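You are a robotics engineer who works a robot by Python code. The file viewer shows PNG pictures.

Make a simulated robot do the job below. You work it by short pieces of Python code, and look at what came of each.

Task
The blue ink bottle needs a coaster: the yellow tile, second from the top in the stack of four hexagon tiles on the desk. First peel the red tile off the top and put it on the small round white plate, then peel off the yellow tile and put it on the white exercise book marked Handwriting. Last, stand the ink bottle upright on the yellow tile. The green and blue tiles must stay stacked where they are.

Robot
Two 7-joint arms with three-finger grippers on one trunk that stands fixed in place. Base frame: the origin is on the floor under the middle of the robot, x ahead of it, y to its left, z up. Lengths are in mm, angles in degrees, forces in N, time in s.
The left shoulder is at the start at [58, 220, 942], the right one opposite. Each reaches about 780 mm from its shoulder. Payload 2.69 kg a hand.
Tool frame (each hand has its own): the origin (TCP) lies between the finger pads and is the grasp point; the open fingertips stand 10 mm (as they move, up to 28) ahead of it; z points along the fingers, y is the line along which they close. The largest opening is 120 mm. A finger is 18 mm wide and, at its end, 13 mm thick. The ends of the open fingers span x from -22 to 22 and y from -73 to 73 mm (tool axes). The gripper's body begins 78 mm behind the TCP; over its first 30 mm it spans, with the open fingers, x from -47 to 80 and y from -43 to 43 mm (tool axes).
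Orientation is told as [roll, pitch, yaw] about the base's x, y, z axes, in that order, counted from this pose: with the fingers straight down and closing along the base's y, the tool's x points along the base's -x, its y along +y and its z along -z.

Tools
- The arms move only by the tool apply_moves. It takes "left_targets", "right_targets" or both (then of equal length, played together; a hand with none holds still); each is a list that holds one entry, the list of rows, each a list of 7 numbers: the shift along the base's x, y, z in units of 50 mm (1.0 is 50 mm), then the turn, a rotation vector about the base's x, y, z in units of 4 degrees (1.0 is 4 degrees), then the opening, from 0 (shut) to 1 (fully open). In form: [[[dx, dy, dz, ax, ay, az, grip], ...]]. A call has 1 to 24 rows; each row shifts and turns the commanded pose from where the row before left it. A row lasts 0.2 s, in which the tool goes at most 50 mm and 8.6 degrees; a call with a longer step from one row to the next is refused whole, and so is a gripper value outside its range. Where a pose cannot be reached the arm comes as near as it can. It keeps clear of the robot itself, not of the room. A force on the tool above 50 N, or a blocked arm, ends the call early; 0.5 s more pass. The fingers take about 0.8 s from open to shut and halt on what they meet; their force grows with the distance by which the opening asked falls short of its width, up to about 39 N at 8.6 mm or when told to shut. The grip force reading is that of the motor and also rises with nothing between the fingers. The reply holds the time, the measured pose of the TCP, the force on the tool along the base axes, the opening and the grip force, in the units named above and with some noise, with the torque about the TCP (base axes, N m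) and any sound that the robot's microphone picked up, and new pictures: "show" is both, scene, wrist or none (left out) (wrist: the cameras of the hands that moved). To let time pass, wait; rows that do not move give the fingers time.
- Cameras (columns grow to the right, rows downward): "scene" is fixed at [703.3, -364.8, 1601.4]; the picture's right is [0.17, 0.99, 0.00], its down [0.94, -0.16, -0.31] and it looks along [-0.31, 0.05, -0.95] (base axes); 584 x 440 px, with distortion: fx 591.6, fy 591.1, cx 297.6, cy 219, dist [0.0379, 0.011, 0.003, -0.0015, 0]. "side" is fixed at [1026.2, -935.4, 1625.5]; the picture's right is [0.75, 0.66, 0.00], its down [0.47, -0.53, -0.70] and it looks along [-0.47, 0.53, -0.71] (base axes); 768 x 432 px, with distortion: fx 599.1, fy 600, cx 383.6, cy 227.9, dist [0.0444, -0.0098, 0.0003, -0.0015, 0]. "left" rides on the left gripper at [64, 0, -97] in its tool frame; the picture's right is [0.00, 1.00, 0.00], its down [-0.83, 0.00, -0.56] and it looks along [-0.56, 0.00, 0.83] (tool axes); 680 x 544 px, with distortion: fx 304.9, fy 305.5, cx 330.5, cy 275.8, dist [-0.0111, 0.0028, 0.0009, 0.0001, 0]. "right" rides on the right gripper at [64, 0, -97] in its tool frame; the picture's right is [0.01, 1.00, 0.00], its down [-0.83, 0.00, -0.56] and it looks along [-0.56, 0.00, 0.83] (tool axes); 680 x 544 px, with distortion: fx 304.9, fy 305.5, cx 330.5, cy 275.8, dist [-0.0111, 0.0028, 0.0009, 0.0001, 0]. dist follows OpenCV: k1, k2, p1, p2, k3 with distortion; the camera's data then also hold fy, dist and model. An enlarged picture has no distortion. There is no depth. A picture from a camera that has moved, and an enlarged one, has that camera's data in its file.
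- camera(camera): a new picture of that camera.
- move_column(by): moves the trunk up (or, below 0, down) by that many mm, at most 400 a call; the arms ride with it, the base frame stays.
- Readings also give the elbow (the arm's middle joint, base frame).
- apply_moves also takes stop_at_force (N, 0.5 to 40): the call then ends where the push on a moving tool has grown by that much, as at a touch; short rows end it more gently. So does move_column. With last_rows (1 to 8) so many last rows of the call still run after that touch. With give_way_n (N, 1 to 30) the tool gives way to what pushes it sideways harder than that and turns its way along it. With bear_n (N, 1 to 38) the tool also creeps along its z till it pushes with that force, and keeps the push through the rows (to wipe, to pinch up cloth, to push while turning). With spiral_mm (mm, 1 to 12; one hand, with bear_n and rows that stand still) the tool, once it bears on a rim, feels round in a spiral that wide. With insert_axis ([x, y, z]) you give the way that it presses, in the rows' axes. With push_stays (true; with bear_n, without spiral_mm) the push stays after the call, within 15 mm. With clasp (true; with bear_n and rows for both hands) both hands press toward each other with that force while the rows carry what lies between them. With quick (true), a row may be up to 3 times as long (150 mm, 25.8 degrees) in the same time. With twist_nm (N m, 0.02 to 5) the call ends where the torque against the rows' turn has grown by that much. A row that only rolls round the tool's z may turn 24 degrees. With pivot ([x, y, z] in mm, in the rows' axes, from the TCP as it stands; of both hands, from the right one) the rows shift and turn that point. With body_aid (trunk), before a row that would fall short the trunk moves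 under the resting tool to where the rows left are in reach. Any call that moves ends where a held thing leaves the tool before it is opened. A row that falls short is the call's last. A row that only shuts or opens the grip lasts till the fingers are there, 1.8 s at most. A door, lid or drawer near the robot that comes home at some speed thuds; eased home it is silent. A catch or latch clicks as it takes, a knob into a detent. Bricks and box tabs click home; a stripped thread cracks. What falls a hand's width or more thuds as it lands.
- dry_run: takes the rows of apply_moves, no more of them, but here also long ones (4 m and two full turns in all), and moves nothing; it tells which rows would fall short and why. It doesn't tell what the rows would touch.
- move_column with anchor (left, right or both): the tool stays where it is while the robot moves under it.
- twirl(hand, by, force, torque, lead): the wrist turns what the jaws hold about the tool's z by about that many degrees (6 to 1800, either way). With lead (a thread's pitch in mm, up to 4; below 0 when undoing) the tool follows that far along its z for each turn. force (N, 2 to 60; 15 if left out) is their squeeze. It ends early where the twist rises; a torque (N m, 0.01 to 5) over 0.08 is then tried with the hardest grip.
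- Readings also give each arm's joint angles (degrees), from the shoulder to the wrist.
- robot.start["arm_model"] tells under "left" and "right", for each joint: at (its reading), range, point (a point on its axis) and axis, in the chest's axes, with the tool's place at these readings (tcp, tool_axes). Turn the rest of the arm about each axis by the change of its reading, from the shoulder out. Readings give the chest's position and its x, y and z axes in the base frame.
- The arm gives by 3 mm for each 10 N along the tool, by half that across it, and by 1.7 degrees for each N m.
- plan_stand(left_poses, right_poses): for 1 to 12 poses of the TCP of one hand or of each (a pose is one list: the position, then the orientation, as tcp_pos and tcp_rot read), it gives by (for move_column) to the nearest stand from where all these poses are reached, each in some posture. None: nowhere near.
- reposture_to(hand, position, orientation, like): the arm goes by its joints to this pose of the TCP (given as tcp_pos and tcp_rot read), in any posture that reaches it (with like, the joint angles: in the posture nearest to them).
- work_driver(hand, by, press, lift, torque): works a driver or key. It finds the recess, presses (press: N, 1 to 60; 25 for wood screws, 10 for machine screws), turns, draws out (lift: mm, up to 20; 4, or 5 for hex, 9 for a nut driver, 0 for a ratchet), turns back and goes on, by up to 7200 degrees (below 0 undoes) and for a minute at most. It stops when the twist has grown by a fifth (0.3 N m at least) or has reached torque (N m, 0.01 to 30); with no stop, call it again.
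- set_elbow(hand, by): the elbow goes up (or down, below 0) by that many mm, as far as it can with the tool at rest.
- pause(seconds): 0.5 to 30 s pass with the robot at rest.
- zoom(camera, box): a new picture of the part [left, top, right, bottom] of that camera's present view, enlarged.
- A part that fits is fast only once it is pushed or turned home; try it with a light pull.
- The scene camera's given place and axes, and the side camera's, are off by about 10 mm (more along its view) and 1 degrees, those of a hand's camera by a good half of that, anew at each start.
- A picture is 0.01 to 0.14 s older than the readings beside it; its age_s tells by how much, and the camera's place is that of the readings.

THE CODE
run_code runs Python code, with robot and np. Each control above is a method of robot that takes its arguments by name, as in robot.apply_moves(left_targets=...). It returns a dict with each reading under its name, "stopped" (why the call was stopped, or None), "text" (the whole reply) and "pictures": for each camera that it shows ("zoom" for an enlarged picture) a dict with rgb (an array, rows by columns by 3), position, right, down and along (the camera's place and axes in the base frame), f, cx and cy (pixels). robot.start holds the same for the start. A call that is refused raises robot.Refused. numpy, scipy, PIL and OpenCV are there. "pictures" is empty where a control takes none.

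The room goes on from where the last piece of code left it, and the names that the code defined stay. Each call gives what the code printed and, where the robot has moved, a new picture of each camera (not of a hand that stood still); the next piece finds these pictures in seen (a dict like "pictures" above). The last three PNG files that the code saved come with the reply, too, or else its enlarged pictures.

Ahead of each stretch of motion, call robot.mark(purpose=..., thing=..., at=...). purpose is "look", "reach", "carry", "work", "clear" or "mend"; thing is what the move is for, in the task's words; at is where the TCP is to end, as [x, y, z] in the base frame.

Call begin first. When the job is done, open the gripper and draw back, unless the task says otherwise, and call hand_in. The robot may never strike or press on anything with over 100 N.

Request:
begin()

```text
The code runs in /workdir/runs/start0.
t: 0.0
left_tcp_pos: [403.9, -39.2, 919.4]
left_tcp_rot: [0.0, 0.0, 0.1]
left_contact_force: [0.0, 0.0, -0.1]
left_ft_torque: [0.02, 0.0, 0.0]
left_opening: 119.9
left_finger_force: 0.0
left_joint angles: [169.6, -2.0, 60.7, 76.1, -33.5, -81.8, 59.7]
left_elbow: [253.8, 183.0, 1158.1]
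right_tcp_pos: [292.0, -394.5, 919.5]
right_tcp_rot: [0.1, 0.0, 0.0]
right_contact_force: [-0.3, 0.0, 0.1]
right_ft_torque: [-0.03, 0.0, -0.01]
right_opening: 120.1
right_finger_force: 0.0
right_joint angles: [169.6, -23.5, -79.3, 114.1, 43.8, -83.1, -83.1]
right_elbow: [241.5, -130.6, 1152.9]
trunk travel left (down, up): [-314.0, 124.0]
chest position: [40.0, -0.6, 951.8]
chest axes: [[0.8708, 0.0, -0.4916], [0.0, 1.0, 0.0], [0.4916, 0.0, 0.8708]]
at 0 s; pictures: scene, right, left, side
```

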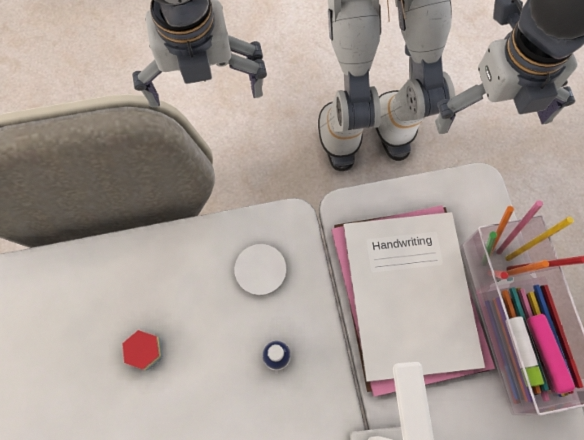

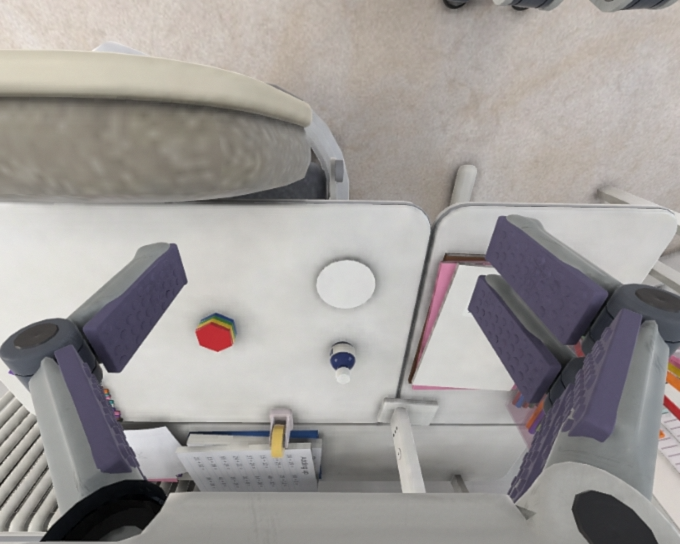

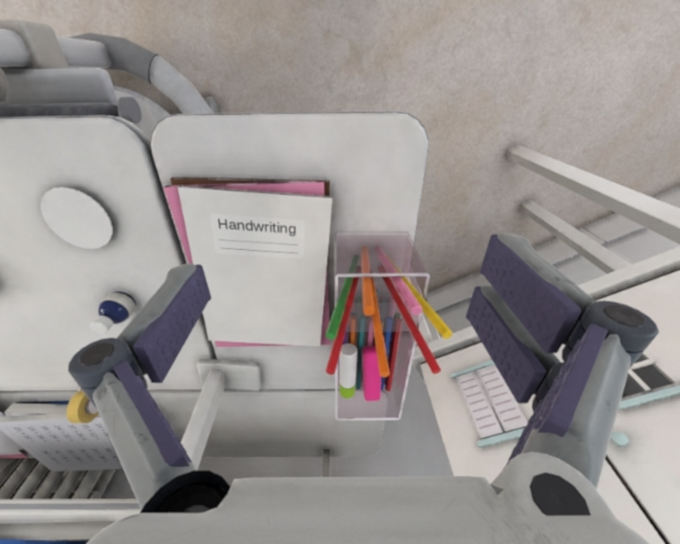

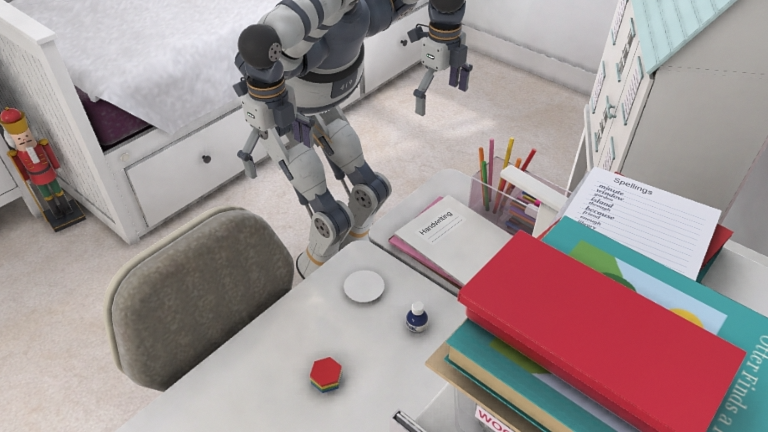

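```python
import json
print({k:(v if k not in ('pictures',) else list(v.keys())) for k,v in robot.start.items()})
for c,p in robot.start['pictures'].items():
    print(c,{k:(v if k!='rgb' else v.shape) for k,v in p.items()})
z1=robot.zoom(camera='scene',box=[105,315,180,385])
z2=robot.zoom(camera='side',box=[290,340,365,410])
z3=robot.zoom(camera='right',box=[180,295,255,365])
for z in (z1,z2,z3):
    print({k:(v if k!='rgb' else v.shape) for k,v in z['pictures']['zoom'].items()})
```

```text
{'stopped': None, 'text': 't: 0.0\nleft_tcp_pos: [403.9, -39.2, 919.4]\nleft_tcp_rot: [0.0, 0.0, 0.1]\nleft_contact_force: [0.0, 0.0, -0.1]\nleft_ft_torque: [0.02, 0.0, 0.0]\nleft_opening: 119.9\nleft_finger_force: 0.0\nleft_joint angles: [169.6, -2.0, 60.7, 76.1, -33.5, -81.8, 59.7]\nleft_elbow: [253.8, 183.0, 1158.1]\nright_tcp_pos: [292.0, -394.5, 919.5]\nright_tcp_rot: [0.1, 0.0, 0.0]\nright_contact_force: [-0.3, 0.0, 0.1]\nright_ft_torque: [-0.03, 0.0, -0.01]\nright_opening: 120.1\nright_finger_force: 0.0\nright_joint angles: [169.6, -23.5, -79.3, 114.1, 43.8, -83.1, -83.1]\nright_elbow: [241.5, -130.6, 1152.9]\ntrunk travel left (down, up): [-314.0, 124.0]\nchest position: [40.0, -0.6, 951.8]\nchest axes: [[0.8708, 0.0, -0.4916], [0.0, 1.0, 0.0], [0.4916, 0.0, 0.8708]]', 't': 0.0, 'left_tcp_pos': [403.9, -39.2, 919.4], 'left_tcp_rot': [0.0, 0.0, 0.1], 'left_contact_force': [0.0, 0.0, -0.1], 'left_ft_torque': [0.02, 0.0, 0.0], 'left_opening': 119.9, 'left_finger_force': 0.0, 'left_joint angles': [169.6, -2.0, 60.7, 76.1, -33.5, -81.8, 59.7], 'left_elbow': [253.8, 183.0, 1158.1], 'right_tcp_pos': [292.0, -394.5, 919.5], 'right_tcp_rot': [0.1, 0.0, 0.0], 'right_contact_force': [-0.3, 0.0, 0.1], 'right_ft_torque': [-0.03, 0.0, -0.01], 'right_opening': 120.1, 'right_finger_force':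 0.0, 'right_joint angles': [169.6, -23.5, -79.3, 114.1, 43.8, -83.1, -83.1], 'right_elbow': [241.5, -130.6, 1152.9], 'trunk travel left (down, up)': [-314.0, 124.0], 'chest position': [40.0, -0.6, 951.8], 'chest axes': [[0.8708, 0.0, -0.4916], [0.0, 1.0, 0.0], [0.4916, 0.0, 0.8708]], 'pictures': ['scene', 'right', 'left', 'side'], 'arm_model': {'left': {'at': [169.6, -1.98, 60.66, 76.12, -33.46, -81.75, 59.66], 'range': [[-66.0, 170.0], [-23.0, 147.0], [-147.0, 147.0], [2.0, 144.0], [-164.0, 164.0], [-115.0, 115.0], [-172.0, 172.0]], 'point': [[20.0, 154.2, 0.0], [20.0, 220.2, 0.0], [35.8, 217.2, 85.9], [86.0, 185.5, 282.9], [131.3, 117.0, 321.1], [223.7, -39.1, 343.3], [250.8, -39.1, 295.4]], 'axis': [[0.0, -1.0, 0.0], [-0.9836, 0.0, 0.1806], [-0.1805, 0.0346, -0.983], [0.8605, 0.4897, -0.1408], [-0.5058, 0.8541, -0.1211], [-0.7515, -0.5052, -0.4243], [-0.4917, 0.0002, 0.8708]], 'slides': [False, False, False, False, False, False, False], 'tcp': [332.1, -39.2, 151.4], 'tool_axes': [[-0.8708, -0.0002, -0.4917], [-0.0001, 1.0, -0.0002], [0.4917, -0.0002, -0.8708]]}, 'right': {'at': [169.62, -23.51, -79.3, 114.06, 43.77, -83.14, -83.09], 'range': [[-66.0, 170.0], [-23.0, 147.0], [-147.0, 147.0], [2.0, 144.0], [-164.0, 164.0], [-115.0, 115.0], [-172.0, 172.0]], 'point': [[20.0, -154.2, 0.0], [20.0, -220.2, 0.0], [34.4, -185.4, 78.8], [75.3, -129.6, 272.6], [96.6, -214.4, 296.0], [126.5, -394.6, 287.6], [153.6, -394.5, 239.7]], 'axis': [[0.0, -1.0, 0.0], [0.9836, 0.0, -0.1803], [0.1653, 0.3988, 0.902], [0.9532, 0.1702, -0.2499], [0.1638, -0.9854, -0.0463], [-0.8641, -0.1207, -0.4886], [0.492, 0.0015, -0.8706]], 'slides': [False, False, False, False, False, False, False], 'tcp': [235.0, -394.2, 95.7], 'tool_axes': [[-0.8706, -0.0004, -0.492], [-0.0011, 1.0, 0.0011], [0.492,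 0.0015, -0.8706]]}}}
scene {'position': array([ 703.3, -364.8, 1601.4]), 'right': array([0.1715, 0.9852, 0.    ]), 'down': array([ 0.9355, -0.1629, -0.3135]), 'along': array([-0.3089,  0.0538, -0.9496]), 'f': 591.6, 'cx': 297.6, 'cy': 219.0, 'fy': 591.1, 'dist': array([ 0.0379,  0.011 ,  0.003 , -0.0015,  0.    ]), 'model': 'radial', 'age_s': 0.032, 'rgb': (440, 584, 3)}
right {'position': array([ 228.1, -396.6, 1016. ]), 'right': array([-0.0058,  1.    ,  0.0015]), 'down': array([0.8318, 0.0039, 0.5552]), 'along': array([ 0.5551,  0.0044, -0.8318]), 'f': 304.9, 'cx': 330.5, 'cy': 275.8, 'fy': 305.5, 'dist': array([-0.0111,  0.0028,  0.0009,  0.0001,  0.    ]), 'model': 'radial', 'age_s': 0.05, 'rgb': (544, 680, 3)}
left {'position': array([ 340.1,  -39.3, 1018.7]), 'right': array([ 3.6e-03,  1.0e+00, -7.0e-04]), 'down': array([ 0.8313, -0.0027,  0.5559]), 'along': array([ 0.5559, -0.0026, -0.8313]), 'f': 304.9, 'cx': 330.5, 'cy': 275.8, 'fy': 305.5, 'dist': array([-0.0111,  0.0028,  0.0009,  0.0001,  0.    ]), 'model': 'radial', 'age_s': 0.044, 'rgb': (544, 680, 3)}
side {'position': array([1026.2, -935.4, 1625.5]), 'right': array([0.7474, 0.6643, 0.    ]), 'down': array([ 0.4727, -0.5319, -0.7026]), 'along': array([-0.4668,  0.5252, -0.7116]), 'f': 599.1, 'cx': 383.6, 'cy': 227.9, 'fy': 600.0, 'dist': array([ 0.0444, -0.0098,  0.0003, -0.0015,  0.    ]), 'model': 'radial', 'age_s': 0.042, 'rgb': (432, 768, 3)}
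{'position': array([ 703.3, -364.8, 1601.4]), 'right': array([0.1715, 0.9852, 0.    ]), 'down': array([ 0.9355, -0.1629, -0.3135]), 'along': array([-0.3089,  0.0538, -0.9496]), 'f': 3763.1, 'cx': 1270.9, 'cy': -605.5, 'age_s': 0.032, 'rgb': (443, 584, 3)}
{'position': array([1026.2, -935.4, 1625.5]), 'right': array([0.7474, 0.6643, 0.    ]), 'down': array([ 0.4727, -0.5319, -0.7026]), 'along': array([-0.4668,  0.5252, -0.7116]), 'f': 3754.2, 'cx': 734.0, 'cy': -699.1, 'age_s': 0.042, 'rgb': (435, 768, 3)}
{'position': array([ 228.1, -396.6, 1016. ]), 'right': array([-0.0058,  1.    ,  0.0015]), 'down': array([0.8318, 0.0039, 0.5552]), 'along': array([ 0.5551,  0.0044, -0.8318]), 'f': 2373.6, 'cx': 1221.6, 'cy': -149.1, 'age_s': 0.05, 'rgb': (545, 680, 3)}
at 0 s; pictures: 002_zoom.png, 003_zoom.png, 004_zoom.png
```

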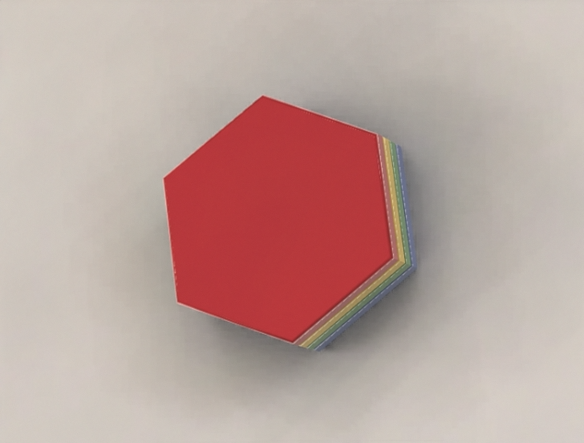

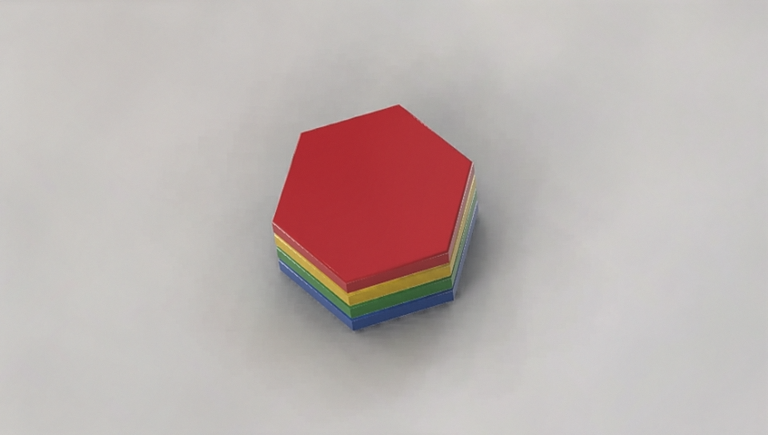

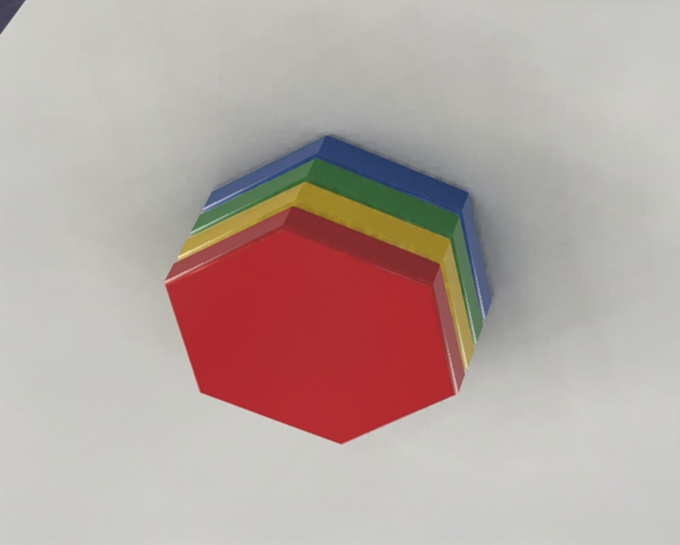

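```python
import cv2
from PIL import Image
def ray(p,u,v):
    if 'dist' in p and p.get('dist') is not None:
        K=np.array([[p['f'],0,p['cx']],[0,p.get('fy',p['f']),p['cy']],[0,0,1]])
        x,y=cv2.undistortPoints(np.array([[[u,v]]],float),K,np.array(p['dist'],float))[0,0]
    else:
        x=(u-p['cx'])/p['f'];y=(v-p['cy'])/p['f']
    d=np.array(p['along'])+x*np.array(p['right'])+y*np.array(p['down'])
    return np.array(p['position'],float),d/np.linalg.norm(d)
def tri(obs):
    A=np.zeros((3,3));b=np.zeros(3);R=[ray(*o) for o in obs]
    for o,d in R:
        M=np.eye(3)-np.outer(d,d);A+=M;b+=M@o
    X=np.linalg.solve(A,b)
    return X,[round(float(np.linalg.norm(np.cross(X-o,d))),1) for o,d in R]
def onz(p,u,v,z):
    o,d=ray(p,u,v);return o+d*(z-o[2])/d[2]
def proj(p,X):
    q=np.array(X,float)-p['position'];x=q@p['right']/(q@p['along']);y=q@p['down']/(q@p['along'])
    if p.get('dist') is not None:
        k1,k2,p1,p2,k3=p['dist'];r=x*x+y*y;s=1+k1*r+k2*r*r+k3*r**3
        x,y=x*s+2*p1*x*y+p2*(r+2*x*x),y*s+p1*(r+2*y*y)+2*p2*x*y
    return np.array([p['cx']+p['f']*x,p['cy']+p.get('fy',p['f'])*y])
np.set_printoptions(precision=1,suppress=True)
Zs,Zd,Zr=[z['pictures']['zoom'] for z in (z1,z2,z3)]
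vs=[(263,96),(377,134),(393,260),(293,343),(178,302),(164,178)]
vr=[(288,230),(433,284),(457,394),(341,444),(200,392),(166,284)]
vd=[(301,133),(399,105),(472,162),(447,252),(346,283),(273,222)]
for a,b,c in zip(vs,vd,vr):
    print(tri([(Zs,*a),(Zd,*b),(Zr,*c)]), tri([(Zs,*a),(Zd,*b)]),tri([(Zs,*a),(Zr,*c)]))
zb1=robot.zoom(camera='scene',box=[215,230,345,385])
zb2=robot.zoom(camera='side',box=[330,255,450,345])
zb3=robot.zoom(camera='right',box=[290,250,410,395])
```

```text
(array([ 539.3, -577.2,  682.2]), [6.6, 1.4, 5.7]) (array([ 542.4, -580.5,  692.9]), [1.9, 1.9]) (array([ 540.1, -578.6,  679.9]), [6.0, 6.0])
(array([ 553.3, -551.6,  682. ]), [6.1, 1.3, 5.1]) (array([ 555.9, -554.8,  691.4]), [2.0, 2.0]) (array([ 553.6, -552.6,  680.4]), [5.5, 5.5])
(array([ 583.1, -551.3,  682.5]), [5.4, 1.3, 4.4]) (array([ 585.5, -554.2,  691.6]), [1.5, 1.5]) (array([ 583.8, -552.4,  680.5]), [4.8, 4.8])
(array([ 598.1, -577. ,  682.3]), [5.1, 1.6, 3.9]) (array([ 600.4, -579.3,  691.4]), [1.4, 1.4]) (array([ 599. , -578.4,  680. ]), [4.3, 4.3])
(array([ 583.9, -602.8,  681.9]), [5.5, 1.8, 4.2]) (array([ 586.5, -605. ,  691.9]), [1.4, 1.4]) (array([ 584.9, -604.6,  679.1]), [4.6, 4.6])
(array([ 554.4, -603.1,  681.8]), [6.1, 1.9, 4.8]) (array([ 557.5, -605.6,  692.6]), [1.7, 1.7]) (array([ 555.3, -605. ,  678.8]), [5.2, 5.2])
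at 0 s; pictures: 005_zoom.png, 006_zoom.png, 007_zoom.png
```

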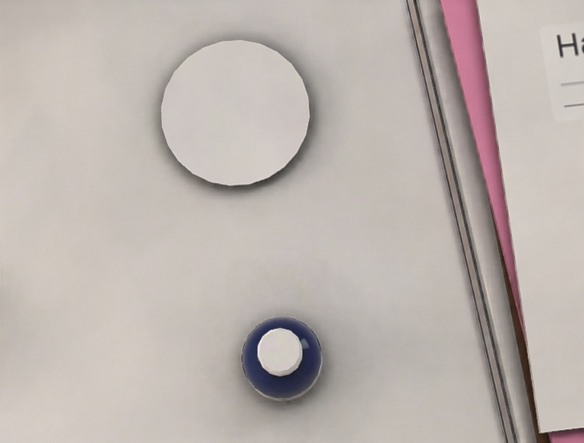

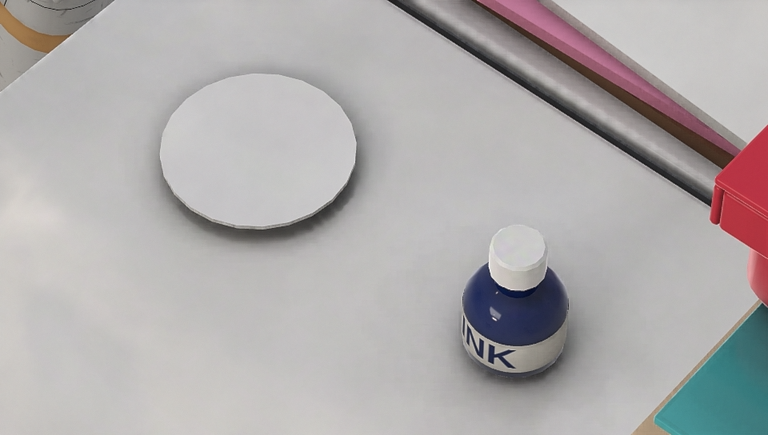

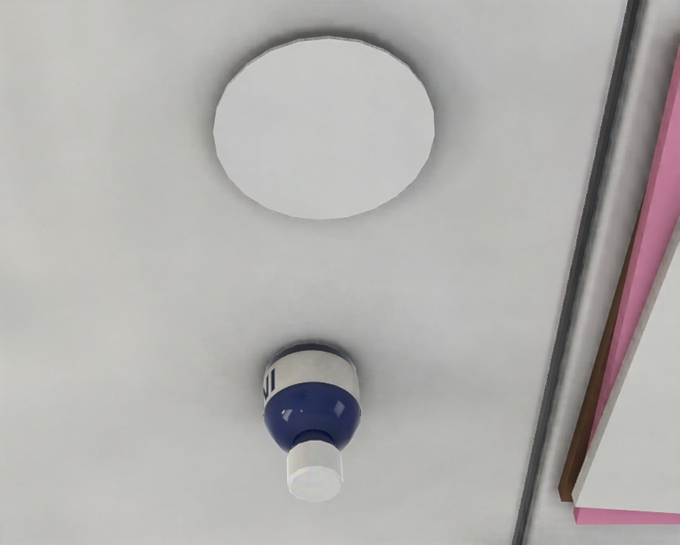

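```python
zk1=robot.zoom(camera='scene',box=[310,190,520,440])
zk2=robot.zoom(camera='side',box=[370,140,590,300])
zk3=robot.zoom(camera='left',box=[140,160,360,400])
```

```text
at 0 s; pictures: 008_zoom.png, 009_zoom.png, 010_zoom.png
```

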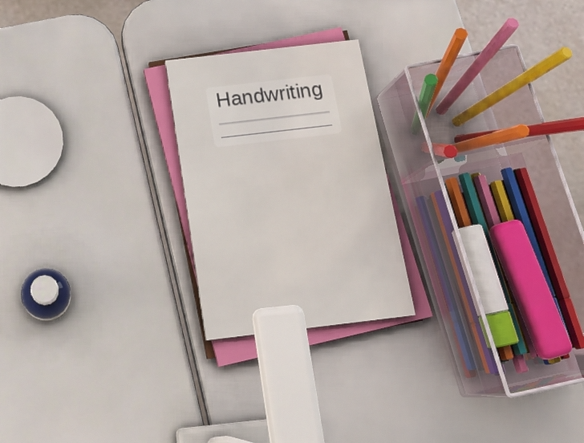

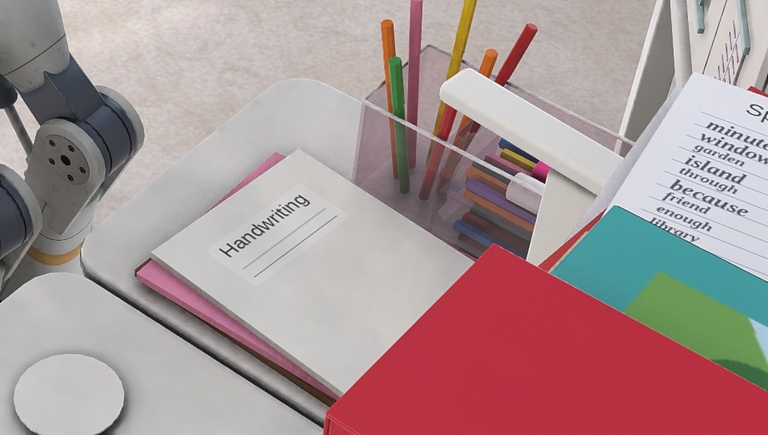

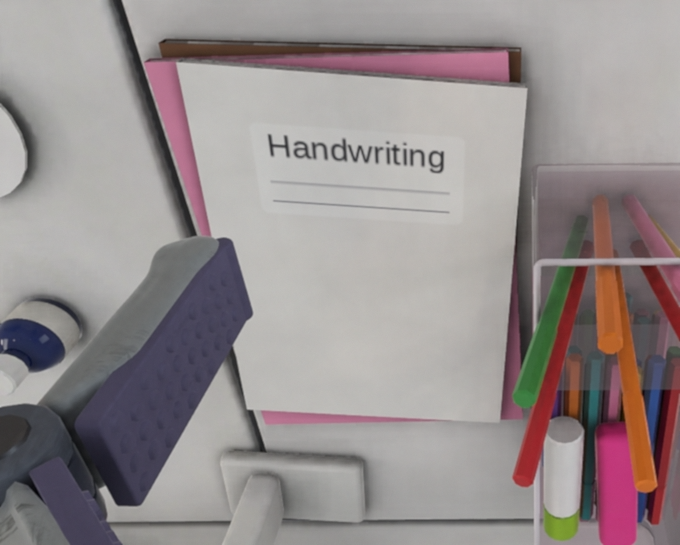

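```python
zb4=robot.zoom(camera='left',box=[20,175,180,345])
zk4=robot.zoom(camera='right',box=[380,190,640,430])
zg=robot.zoom(camera='side',box=[210,60,340,190])
```

```text
at 0 s; pictures: 011_zoom.png, 012_zoom.png, 013_zoom.png
```

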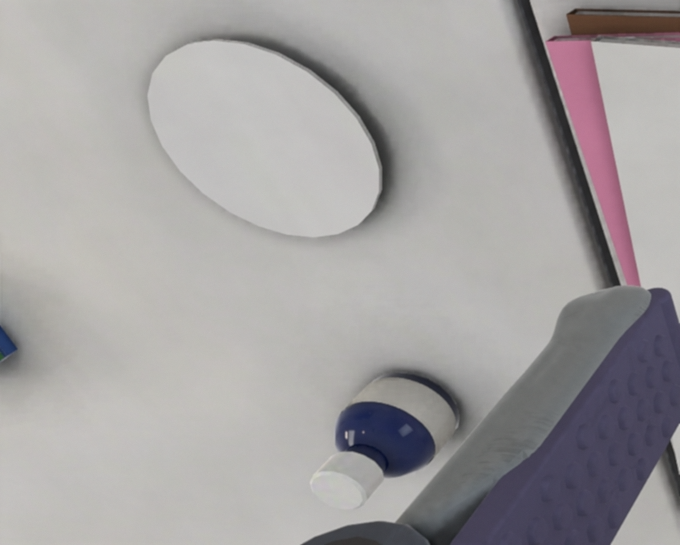

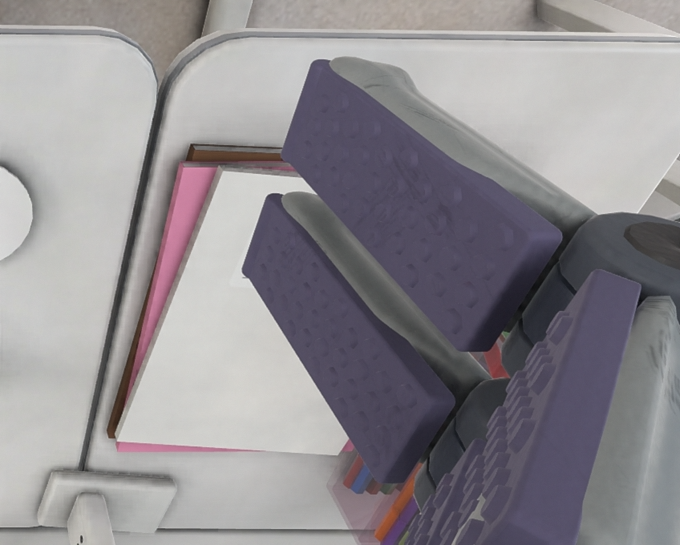

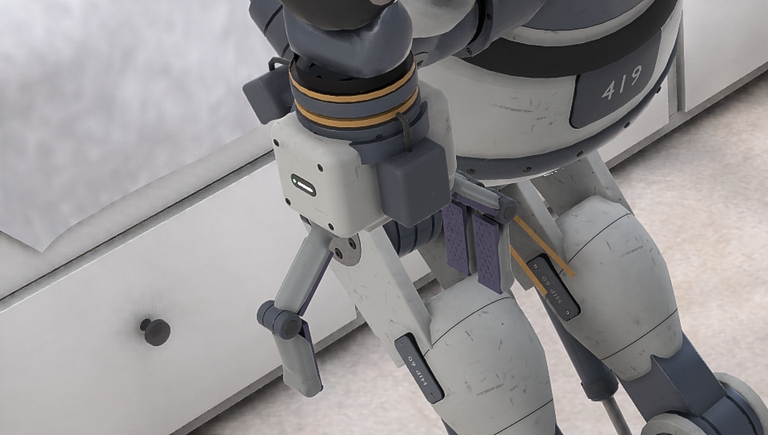

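```python
from scipy.optimize import least_squares
from scipy.spatial.transform import Rotation as Rot
P=lambda z:z['pictures']['zoom']
pics={'Zs':(Zs,'scene'),'Zd':(Zd,'side'),'Zr':(Zr,'right'),'b1':(P(zb1),'scene'),'b2':(P(zb2),'side'),'b3':(P(zb3),'right'),'b4':(P(zb4),'left'),
'k1':(P(zk1),'scene'),'k2':(P(zk2),'side'),'k3':(P(zk3),'left'),'k4':(P(zk4),'right')}
F={}
for i,(a,b,c) in enumerate(zip(vs,vd,vr)): F['h%d'%i]=[('Zs',*a),('Zd',*b),('Zr',*c)]
F['K1']=[('k1',166,60),('k2',151,252),('k3',177,63),('k4',224,170),('b4',592,41)]
F['K2']=[('k1',358,40),('k2',299,150),('k3',527,88)]
F['K3']=[('k1',415,315),('k3',499,421)]
F['K4']=[('k1',206,341),('k3',247,409),('k4',118,441),('b3',577,506),('b1',540,433)]
F['l1']=[('k1',219,124),('k2',243,269),('k3',271,181)]
F['l2']=[('k1',330,112),('k2',326,208),('k3',450,193)]
F['l3']=[('k1',221,137),('k2',254,277),('k3',273,200)]
F['l4']=[('k1',333,125),('k2',337,216),('k3',449,212)]
F['cap']=[('b1',280,351),('b2',518,246),('b3',315,484),('b4',337,489)]
F['plate']=[('b1',236,112.5),('b2',258.5,148),('b3',324,133),('b4',260,142)]
cams=['scene','side','right','left']
def adj(p,d):
    q=dict(p);R=Rot.from_rotvec(np.radians(d[3:])).as_matrix()
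    q['position']=np.array(p['position'])+d[:3]
    for k in('right','down','along'):q[k]=R@np.array(p[k])
    return q
names=list(F)
X0=np.array([tri([(pics[n][0],u,v) for n,u,v in F[k]])[0] for k in names])
def res(x):
    D=dict(zip(cams,x[:24].reshape(4,6)));X=x[24:].reshape(-1,3);r=[]
    A={n:adj(p,D[c]) for n,(p,c) in pics.items()}
    for k,Xk in zip(names,X):
        for n,u,v in F[k]: r+=list((proj(A[n],Xk)-[u,v])/(3 if k=='plate' else 1.2))
    for c in cams:
        s=1 if c in('scene','side') else .5
        r+=list(D[c][:3]/(7*s))+list(D[c][3:]/(.6*s))
    r+=list((X[:6,2]-X[:6,2].mean())/.2)+list((X[6:14,2]-X[6:14,2].mean())/.5)
    return np.array(r)
s=least_squares(res,np.r_[np.zeros(24),X0.ravel()])
np.set_printoptions(precision=2,suppress=True)
D=dict(zip(cams,s.x[:24].reshape(4,6)));X=dict(zip(names,s.x[24:].reshape(-1,3)))
print(s.cost,len(s.fun));print(D)
for k in X:print(k,X[k])
A={n:adj(p,D[c]) for n,(p,c) in pics.items()}
H=np.array([X['h%d'%i] for i in range(6)]);hc=H.mean(0);print(hc,np.linalg.norm(H-hc,axis=1),np.degrees(np.arctan2(*(H-hc)[:,1::-1].T)))
def zat(p,u,v,xy):
    o,d=ray(p,u,v);t=((np.array(xy[:2])-o[:2])@d[:2])/(d[:2]@d[:2]);return o+t*d
for uv in [(288,230),(293,207),(304,182),(315,158),(327,135)]:print(zat(A['Zr'],*uv,H[0]))
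for uv in [(346,283),(348,293),(350,306),(352,318),(354,331)]:print(zat(A['Zd'],*uv,H[4]))
print('lamp',tri([(A['k1'],255,309),(A['k2'],441,87)]),tri([(A['k1'],300,306),(A['k2'],468,69)]))
```

```text
24.0883309772595 144
{'scene': array([ 1.09,  5.57, -2.29,  0.29, -0.82, -1.65]), 'side': array([ 7.97, -2.73, -1.99,  0.12,  0.05, -0.59]), 'right': array([ 5.46,  1.49, -2.34,  0.06,  0.11,  0.38]), 'left': array([-7.73, -2.2 ,  3.41,  0.01, -0.07, -0.3 ])}
h0 [ 546.86 -569.03  675.66]
h1 [ 561.2  -543.58  675.52]
h2 [ 591.3  -543.74  675.64]
h3 [ 605.96 -569.67  675.67]
h4 [ 591.16 -595.27  675.62]
h5 [ 561.48 -595.2   675.62]
K1 [ 442.09 -220.49  670.46]
K2 [457.62 -41.05 670.26]
K3 [706.14 -62.4  670.31]
K4 [ 691.4  -242.38  670.48]
l1 [ 510.24 -186.68  670.46]
l2 [518.98 -85.4  670.45]
l3 [ 522.38 -187.98  670.5 ]
l4 [531.4  -86.69 670.46]
cap [ 625.62 -369.07  709.88]
plate [ 485.53 -369.65  659.41]
[ 576.33 -569.41  675.62] [29.47 29.94 29.72 29.63 29.8  29.76] [ 179.25  120.36   59.74   -0.49  -60.15 -119.93]
[ 547.04 -568.71  675.69]
[ 546.56 -569.57  669.76]
[ 546.48 -569.7   662.64]
[ 546.44 -569.77  655.59]
[ 546.53 -569.62  648.51]
[ 591.23 -595.17  675.58]
[ 591.33 -595.04  670.06]
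[ 591.37 -595.    662.88]
[ 591.42 -594.93  656.17]
[ 591.45 -594.89  648.85]
lamp (array([ 686.43, -252.81, 1000.17]), [1.6, 1.6]) (array([ 689.64, -228.06, 1000.27]), [1.4, 1.4])
at 0 s; pictures: none, as the robot has not moved
```

```python
poses=[[576,-569,695,0,0,0],[576,-569,760,0,0,0],[485,-370,685,0,0,0],[574,-150,700,0,0,0],[574,-150,800,0,0,0],[626,-369,700,0,0,0],[626,-369,780,0,0,0]]
print(robot.plan_stand(right_poses=poses)['text'])
for p in poses: print(p,robot.plan_stand(right_poses=[p])['text'])
for yaw in (-60,60): print(yaw,robot.plan_stand(right_poses=[[576,-569,695,0,0,yaw]])['text'])
print(robot.dry_run(right_targets=[[[(576-292)/50,(-569+394.5)/50,(760-919.5)/50,0,0,0,.6],[0,0,-65/50,0,0,0,.6]]])['text'])
SP={c:adj(robot.start['pictures'][c],D[c]) for c in cams}
for c in cams:
    im=Image.fromarray(robot.start['pictures'][c]['rgb']);
    if c!='left': im.resize((im.width*2,im.height*2),Image.LANCZOS).save(c+'2.png')
```

```text
by: None
[576, -569, 695, 0, 0, 0] by: None
[576, -569, 760, 0, 0, 0] by: None
[485, -370, 685, 0, 0, 0] by: 0.0
[574, -150, 700, 0, 0, 0] by: -100.0
[574, -150, 800, 0, 0, 0] by: 0.0
[626, -369, 700, 0, 0, 0] by: None
[626, -369, 780, 0, 0, 0] by: None
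-60 by: None
60 by: None
right hand would fall short: row 1, 2 (row 1: the arm is stretched; short by 72.0 mm and 0.0 degrees; no clear posture reaches the last pose from here; it does with the tool turned by [-21.0, -21.0, 0.0] degrees about the base axes; with body_aid the robot looks for a place from which the rows are in reach)
at 0 s; pictures: scene, side, scene2.png, side2.png, right2.png
```

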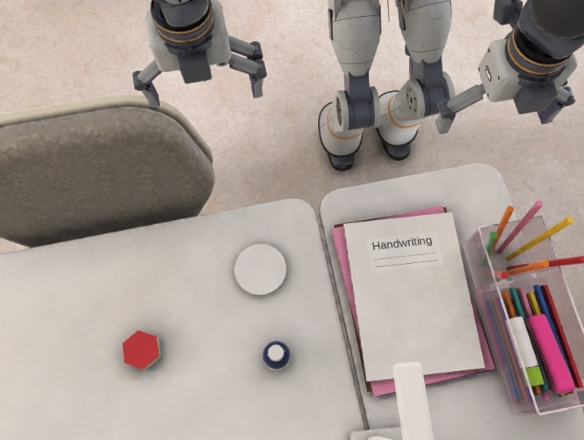

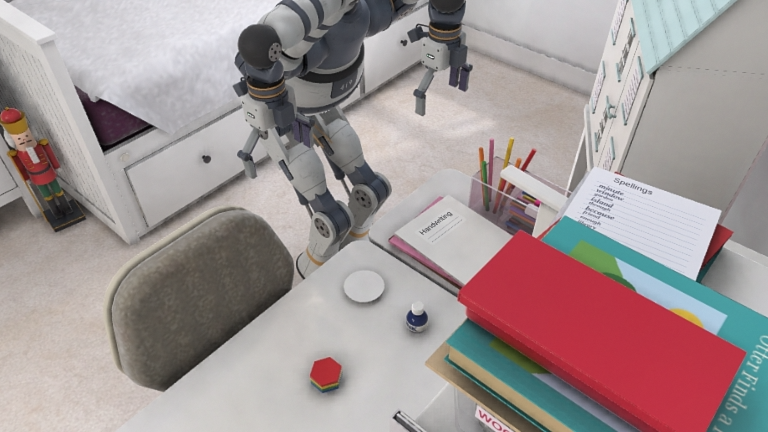

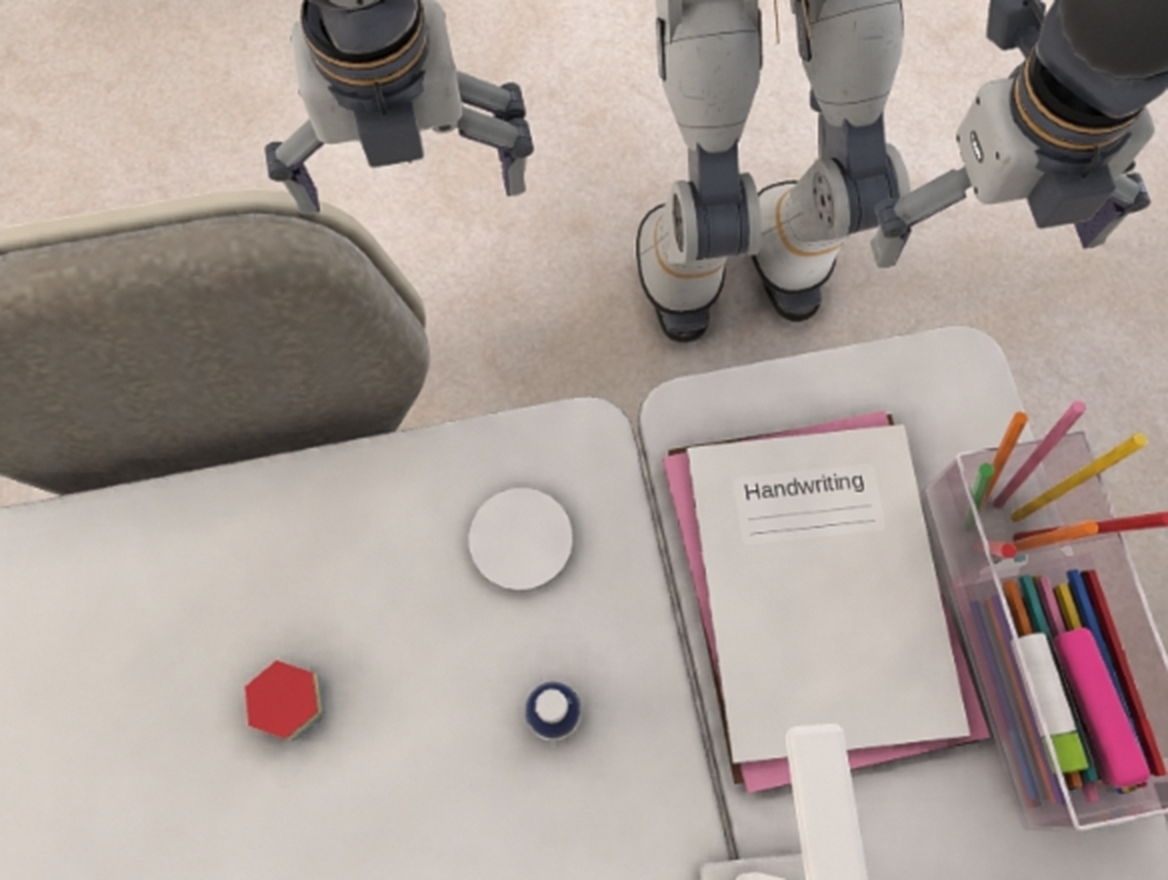

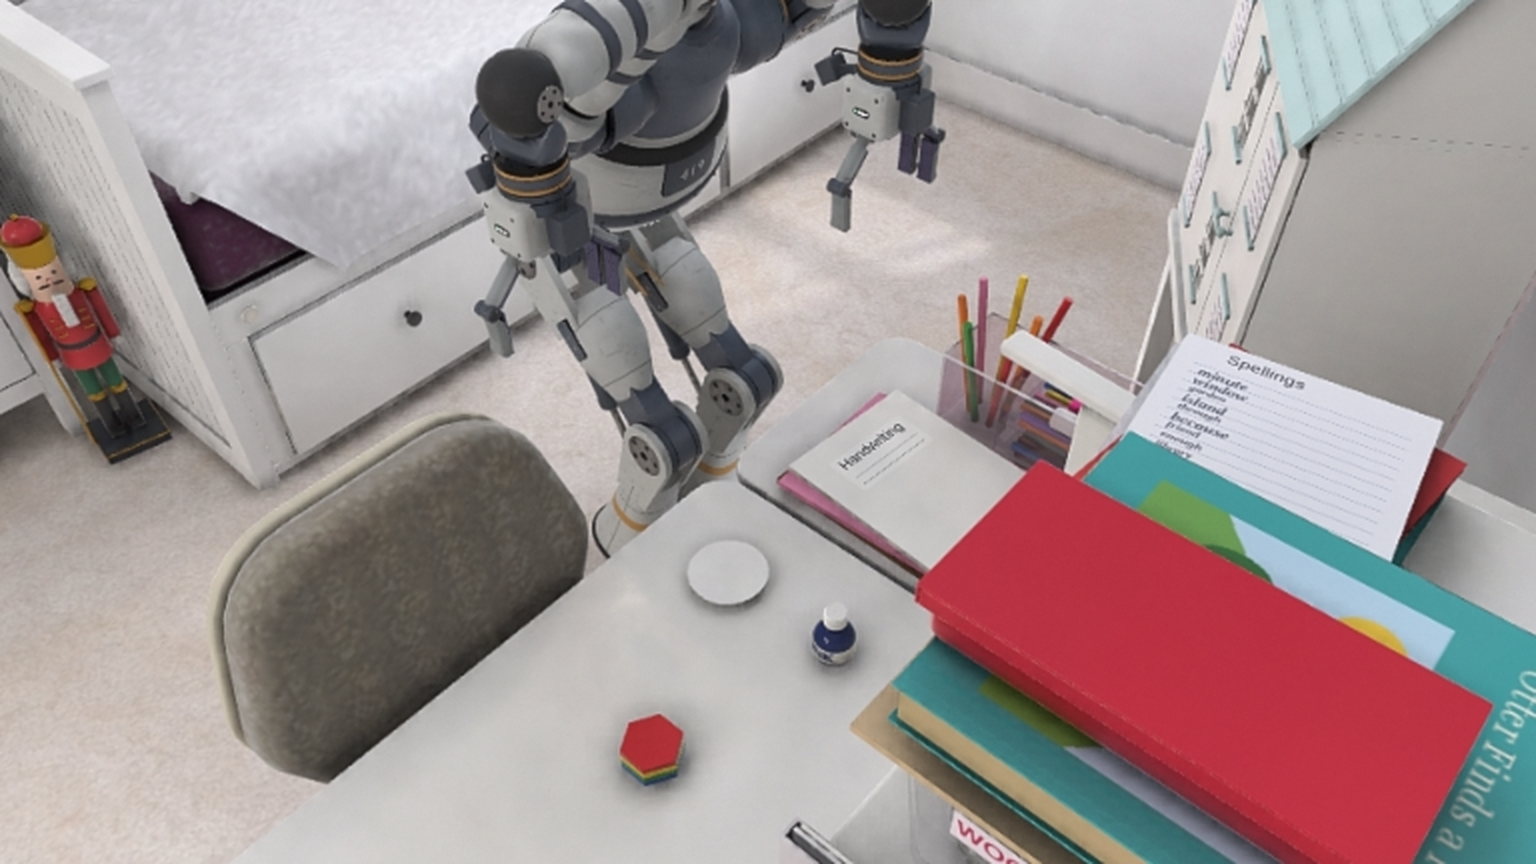

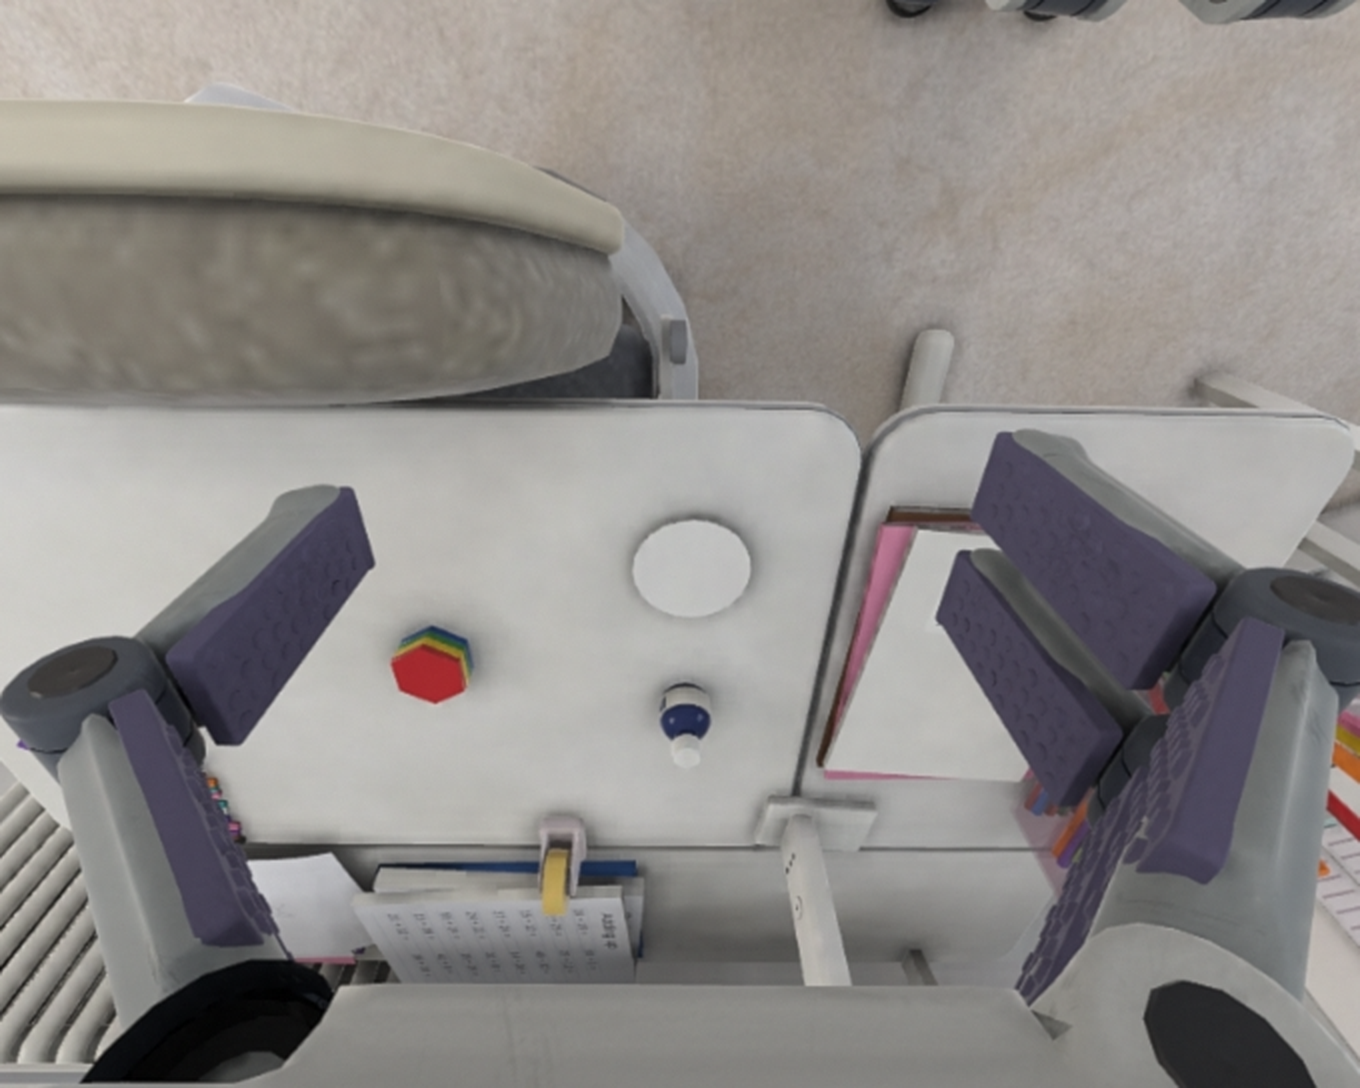

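```python
for yaw in (0,-60,120,180,60,-120):
    out=[]
    for t in (8,12,15,18,20,22,24,26,28,30,35):
        pt=-t if yaw in (0,-60,60) else t
        r=robot.plan_stand(right_poses=[[570,-561,695,0,pt,yaw]])
        out.append((t,r['by']))
    print(yaw,out)
print('chair',tri([(SP['scene'],320/2,207/2),(SP['side'],500/2,423/2)]))
```

```text
0 [(8, None), (12, None), (15, None), (18, None), (20, None), (22, None), (24, -100.0), (26, -100.0), (28, -100.0), (30, -100.0), (35, -100.0)]
-60 [(8, None), (12, None), (15, None), (18, None), (20, None), (22, -100.0), (24, -100.0), (26, -100.0), (28, -100.0), (30, -100.0), (35, -200.0)]
120 [(8, None), (12, None), (15, None), (18, None), (20, None), (22, -100.0), (24, -100.0), (26, -100.0), (28, -100.0), (30, -100.0), (35, -200.0)]
180 [(8, None), (12, None), (15, None), (18, None), (20, None), (22, None), (24, -100.0), (26, -100.0), (28, -100.0), (30, -100.0), (35, -100.0)]
60 [(8, None), (12, None), (15, None), (18, None), (20, None), (22, None), (24, None), (26, None), (28, None), (30, None), (35, None)]
-120 [(8, None), (12, None), (15, None), (18, None), (20, None), (22, None), (24, None), (26, None), (28, None), (30, None), (35, None)]
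chair (array([ 253.43, -463.  ,  801.03]), [13.0, 13.0])
at 0 s; pictures: scene, side
```

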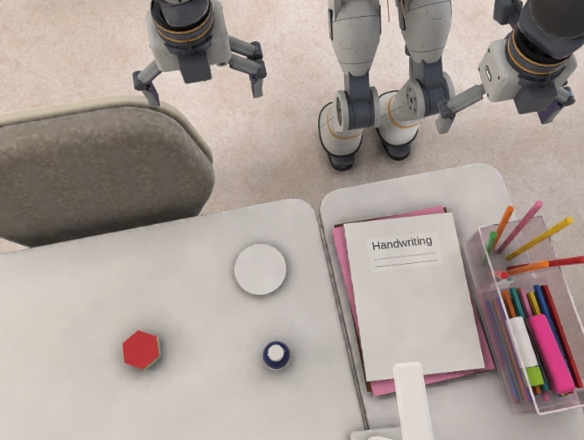

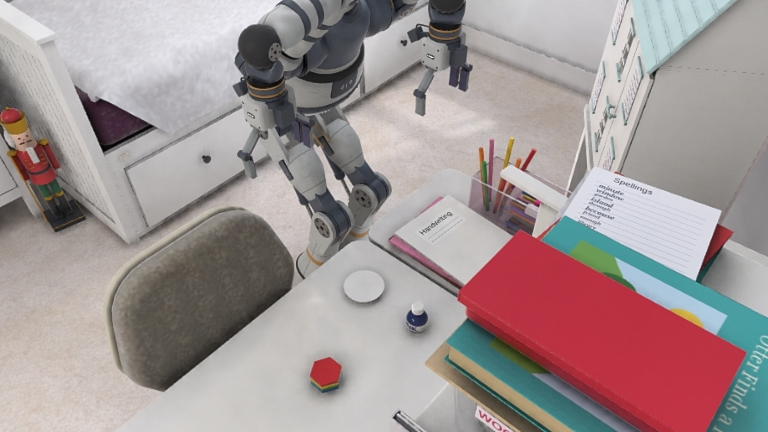

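```python
R0=np.diag([-1.,1,-1])
def RE(e): return Rot.from_euler('xyz',e,degrees=True)
def toolR(e): return RE(e).as_matrix()@R0
cur={'p':np.array(robot.start['right_tcp_pos']),'e':np.array(robot.start['right_tcp_rot']),'g':1.0}
def longrows(wps):
    p,e=cur['p'],cur['e'];rows=[]
    for q,f in wps:
        rows.append(list((np.array(q)-p)/50)+list(np.degrees((RE(f)*RE(e).inv()).as_rotvec())/4)+[.6]);p,e=np.array(q),f
    return [[float(v) for v in r] for r in rows]
for yaw in (0,-60):
    for t in (14,16,18,20,22,24,26):
        d=np.array([np.cos(np.radians(yaw)),np.sin(np.radians(yaw)),0])
        q=np.array([576,-569,695])-d*13
        print(yaw,t,robot.dry_run(right_targets=[longrows([(q+[0,0,50],[0,-t,yaw]),(q,[0,-t,yaw])])])['text'])
```

```text
0 14 right hand would fall short: row 1, 2 (row 1: the arm is stretched; short by 11.0 mm and 0.0 degrees; the last pose is in reach with the trunk moved by -50.0 mm; with body_aid the robot looks for a place from which the rows are in reach)
0 16 right hand would fall short: row 1, 2 (row 1: the arm is stretched; short by 3.0 mm and 0.0 degrees; the last pose is in reach with the trunk moved by -50.0 mm; with body_aid the robot looks for a place from which the rows are in reach)
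0 18 every row is in reach
0 20 every row is in reach
0 22 every row is in reach
0 24 every row is in reach
0 26 every row is in reach
-60 14 right hand would fall short: row 1, 2 (row 1: the arm is stretched; short by 5.0 mm and 1.0 degrees; the last pose is in reach with the trunk moved by -50.0 mm; with body_aid the robot looks for a place from which the rows are in reach)
-60 16 every row is in reach
-60 18 every row is in reach
-60 20 every row is in reach
-60 22 every row is in reach
-60 24 every row is in reach
-60 26 every row is in reach
at 0 s; pictures: scene, side
```

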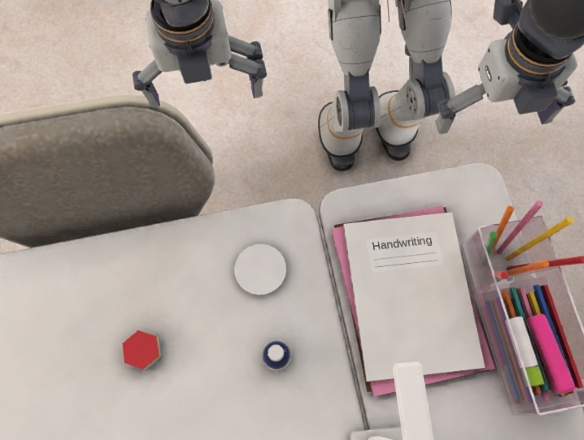

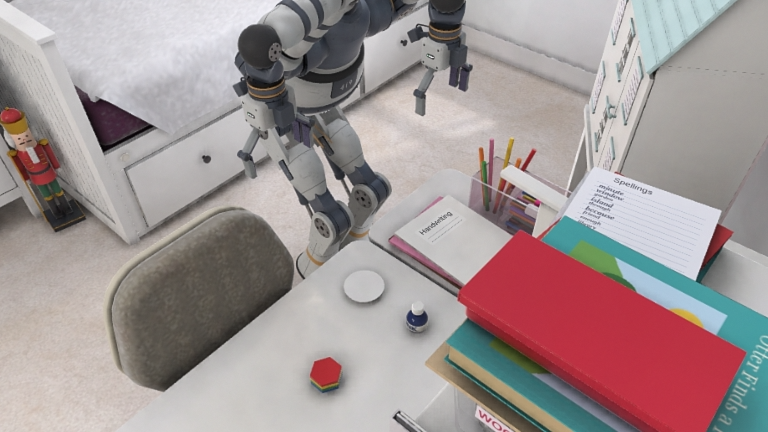

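```python
for yaw in (0,-60):
    for t in (0,3,6,8,10,12,13):
        d=np.array([np.cos(np.radians(yaw)),np.sin(np.radians(yaw)),0])
        q=np.array([576,-569,695])-d*(3+t*.45)
        print(yaw,t,robot.dry_run(right_targets=[longrows([(q,[0,-t,yaw])])])['text'])
```

```text
0 0 right hand would fall short: row 1 (row 1: the arm is stretched; short by 70.0 mm and 0.0 degrees; no clear posture reaches the last pose from here; it does with the tool turned by [-21.0, -21.0, 0.0] degrees about the base axes; with body_aid the robot looks for a place from which the rows are in reach)
0 3 right hand would fall short: row 1 (row 1: the arm is stretched; short by 59.0 mm and 0.0 degrees; no clear posture reaches the last pose from here; it does with the tool turned by [-21.0, -21.0, -1.0] degrees about the base axes; with body_aid the robot looks for a place from which the rows are in reach)
0 6 right hand would fall short: row 1 (row 1: the arm is stretched; short by 48.0 mm and 1.0 degrees; no clear posture reaches the last pose from here; it does with the tool turned by [0.0, -30.0, 0.0] degrees about the base axes; with body_aid the robot looks for a place from which the rows are in reach)
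0 8 right hand would fall short: row 1 (row 1: the arm is stretched; short by 40.0 mm and 1.0 degrees; no clear posture reaches the last pose from here; it does with the tool turned by [0.0, -30.0, 0.0] degrees about the base axes; with body_aid the robot looks for a place from which the rows are in reach)
0 10 right hand would fall short: row 1 (row 1: the arm is stretched; short by 32.0 mm and 1.0 degrees; no clear posture reaches the last pose from here; it does with the tool turned by [0.0, -30.0, 0.0] degrees about the base axes; with body_aid the robot looks for a place from which the rows are in reach)
0 12 right hand would fall short: row 1 (row 1: the arm is stretched; short by 24.0 mm and 1.0 degrees; no clear posture reaches the last pose from here; it does with the tool turned by [0.0, -30.0, 0.0] degrees about the base axes; with body_aid the robot looks for a place from which the rows are in reach)
0 13 right hand would fall short: row 1 (row 1: the arm is stretched; short by 20.0 mm and 1.0 degrees; no clear posture reaches the last pose from here; it does with the tool turned by [0.0, -30.0, 0.0] degrees about the base axes; with body_aid the robot looks for a place from which the rows are in reach)
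-60 0 right hand would fall short: row 1 (row 1: the arm is stretched; short by 70.0 mm and 11.0 degrees; no clear posture reaches the last pose from here; it does with the tool turned by [-8.0, -29.0, 0.0] degrees about the base axes; with body_aid the robot looks for a place from which the rows are in reach)
-60 3 right hand would fall short: row 1 (row 1: the arm is stretched; short by 56.0 mm and 9.0 degrees; no clear posture reaches the last pose from here; it does with the tool turned by [-8.0, -29.0, 1.0] degrees about the base axes; with body_aid the robot looks for a place from which the rows are in reach)
-60 6 right hand would fall short: row 1 (row 1: the arm is stretched; short by 45.0 mm and 7.0 degrees; no clear posture reaches the last pose from here; it does with the tool turned by [-8.0, -29.0, 2.0] degrees about the base axes; with body_aid the robot looks for a place from which the rows are in reach)
-60 8 right hand would fall short: row 1 (row 1: the arm is stretched; short by 37.0 mm and 5.0 degrees; no clear posture reaches the last pose from here; it does with the tool turned by [-8.0, -29.0, 3.0] degrees about the base axes; with body_aid the robot looks for a place from which the rows are in reach)
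-60 10 right hand would fall short: row 1 (row 1: the arm is stretched; short by 27.0 mm and 4.0 degrees; no clear posture reaches the last pose from here; it does with the tool turned by [-8.0, -29.0, 4.0] degrees about the base axes; with body_aid the robot looks for a place from which the rows are in reach)
-60 12 right hand would fall short: row 1 (row 1: the arm is stretched; short by 18.0 mm and 3.0 degrees; the last pose is in reach with the trunk moved by -150.0 mm; with body_aid the robot looks for a place from which the rows are in reach)
-60 13 right hand would fall short: row 1 (row 1: the arm is stretched; short by 14.0 mm and 2.0 degrees; the last pose is in reach with the trunk moved by -100.0 mm; with body_aid the robot looks for a place from which the rows are in reach)
at 0 s; pictures: scene, side
```

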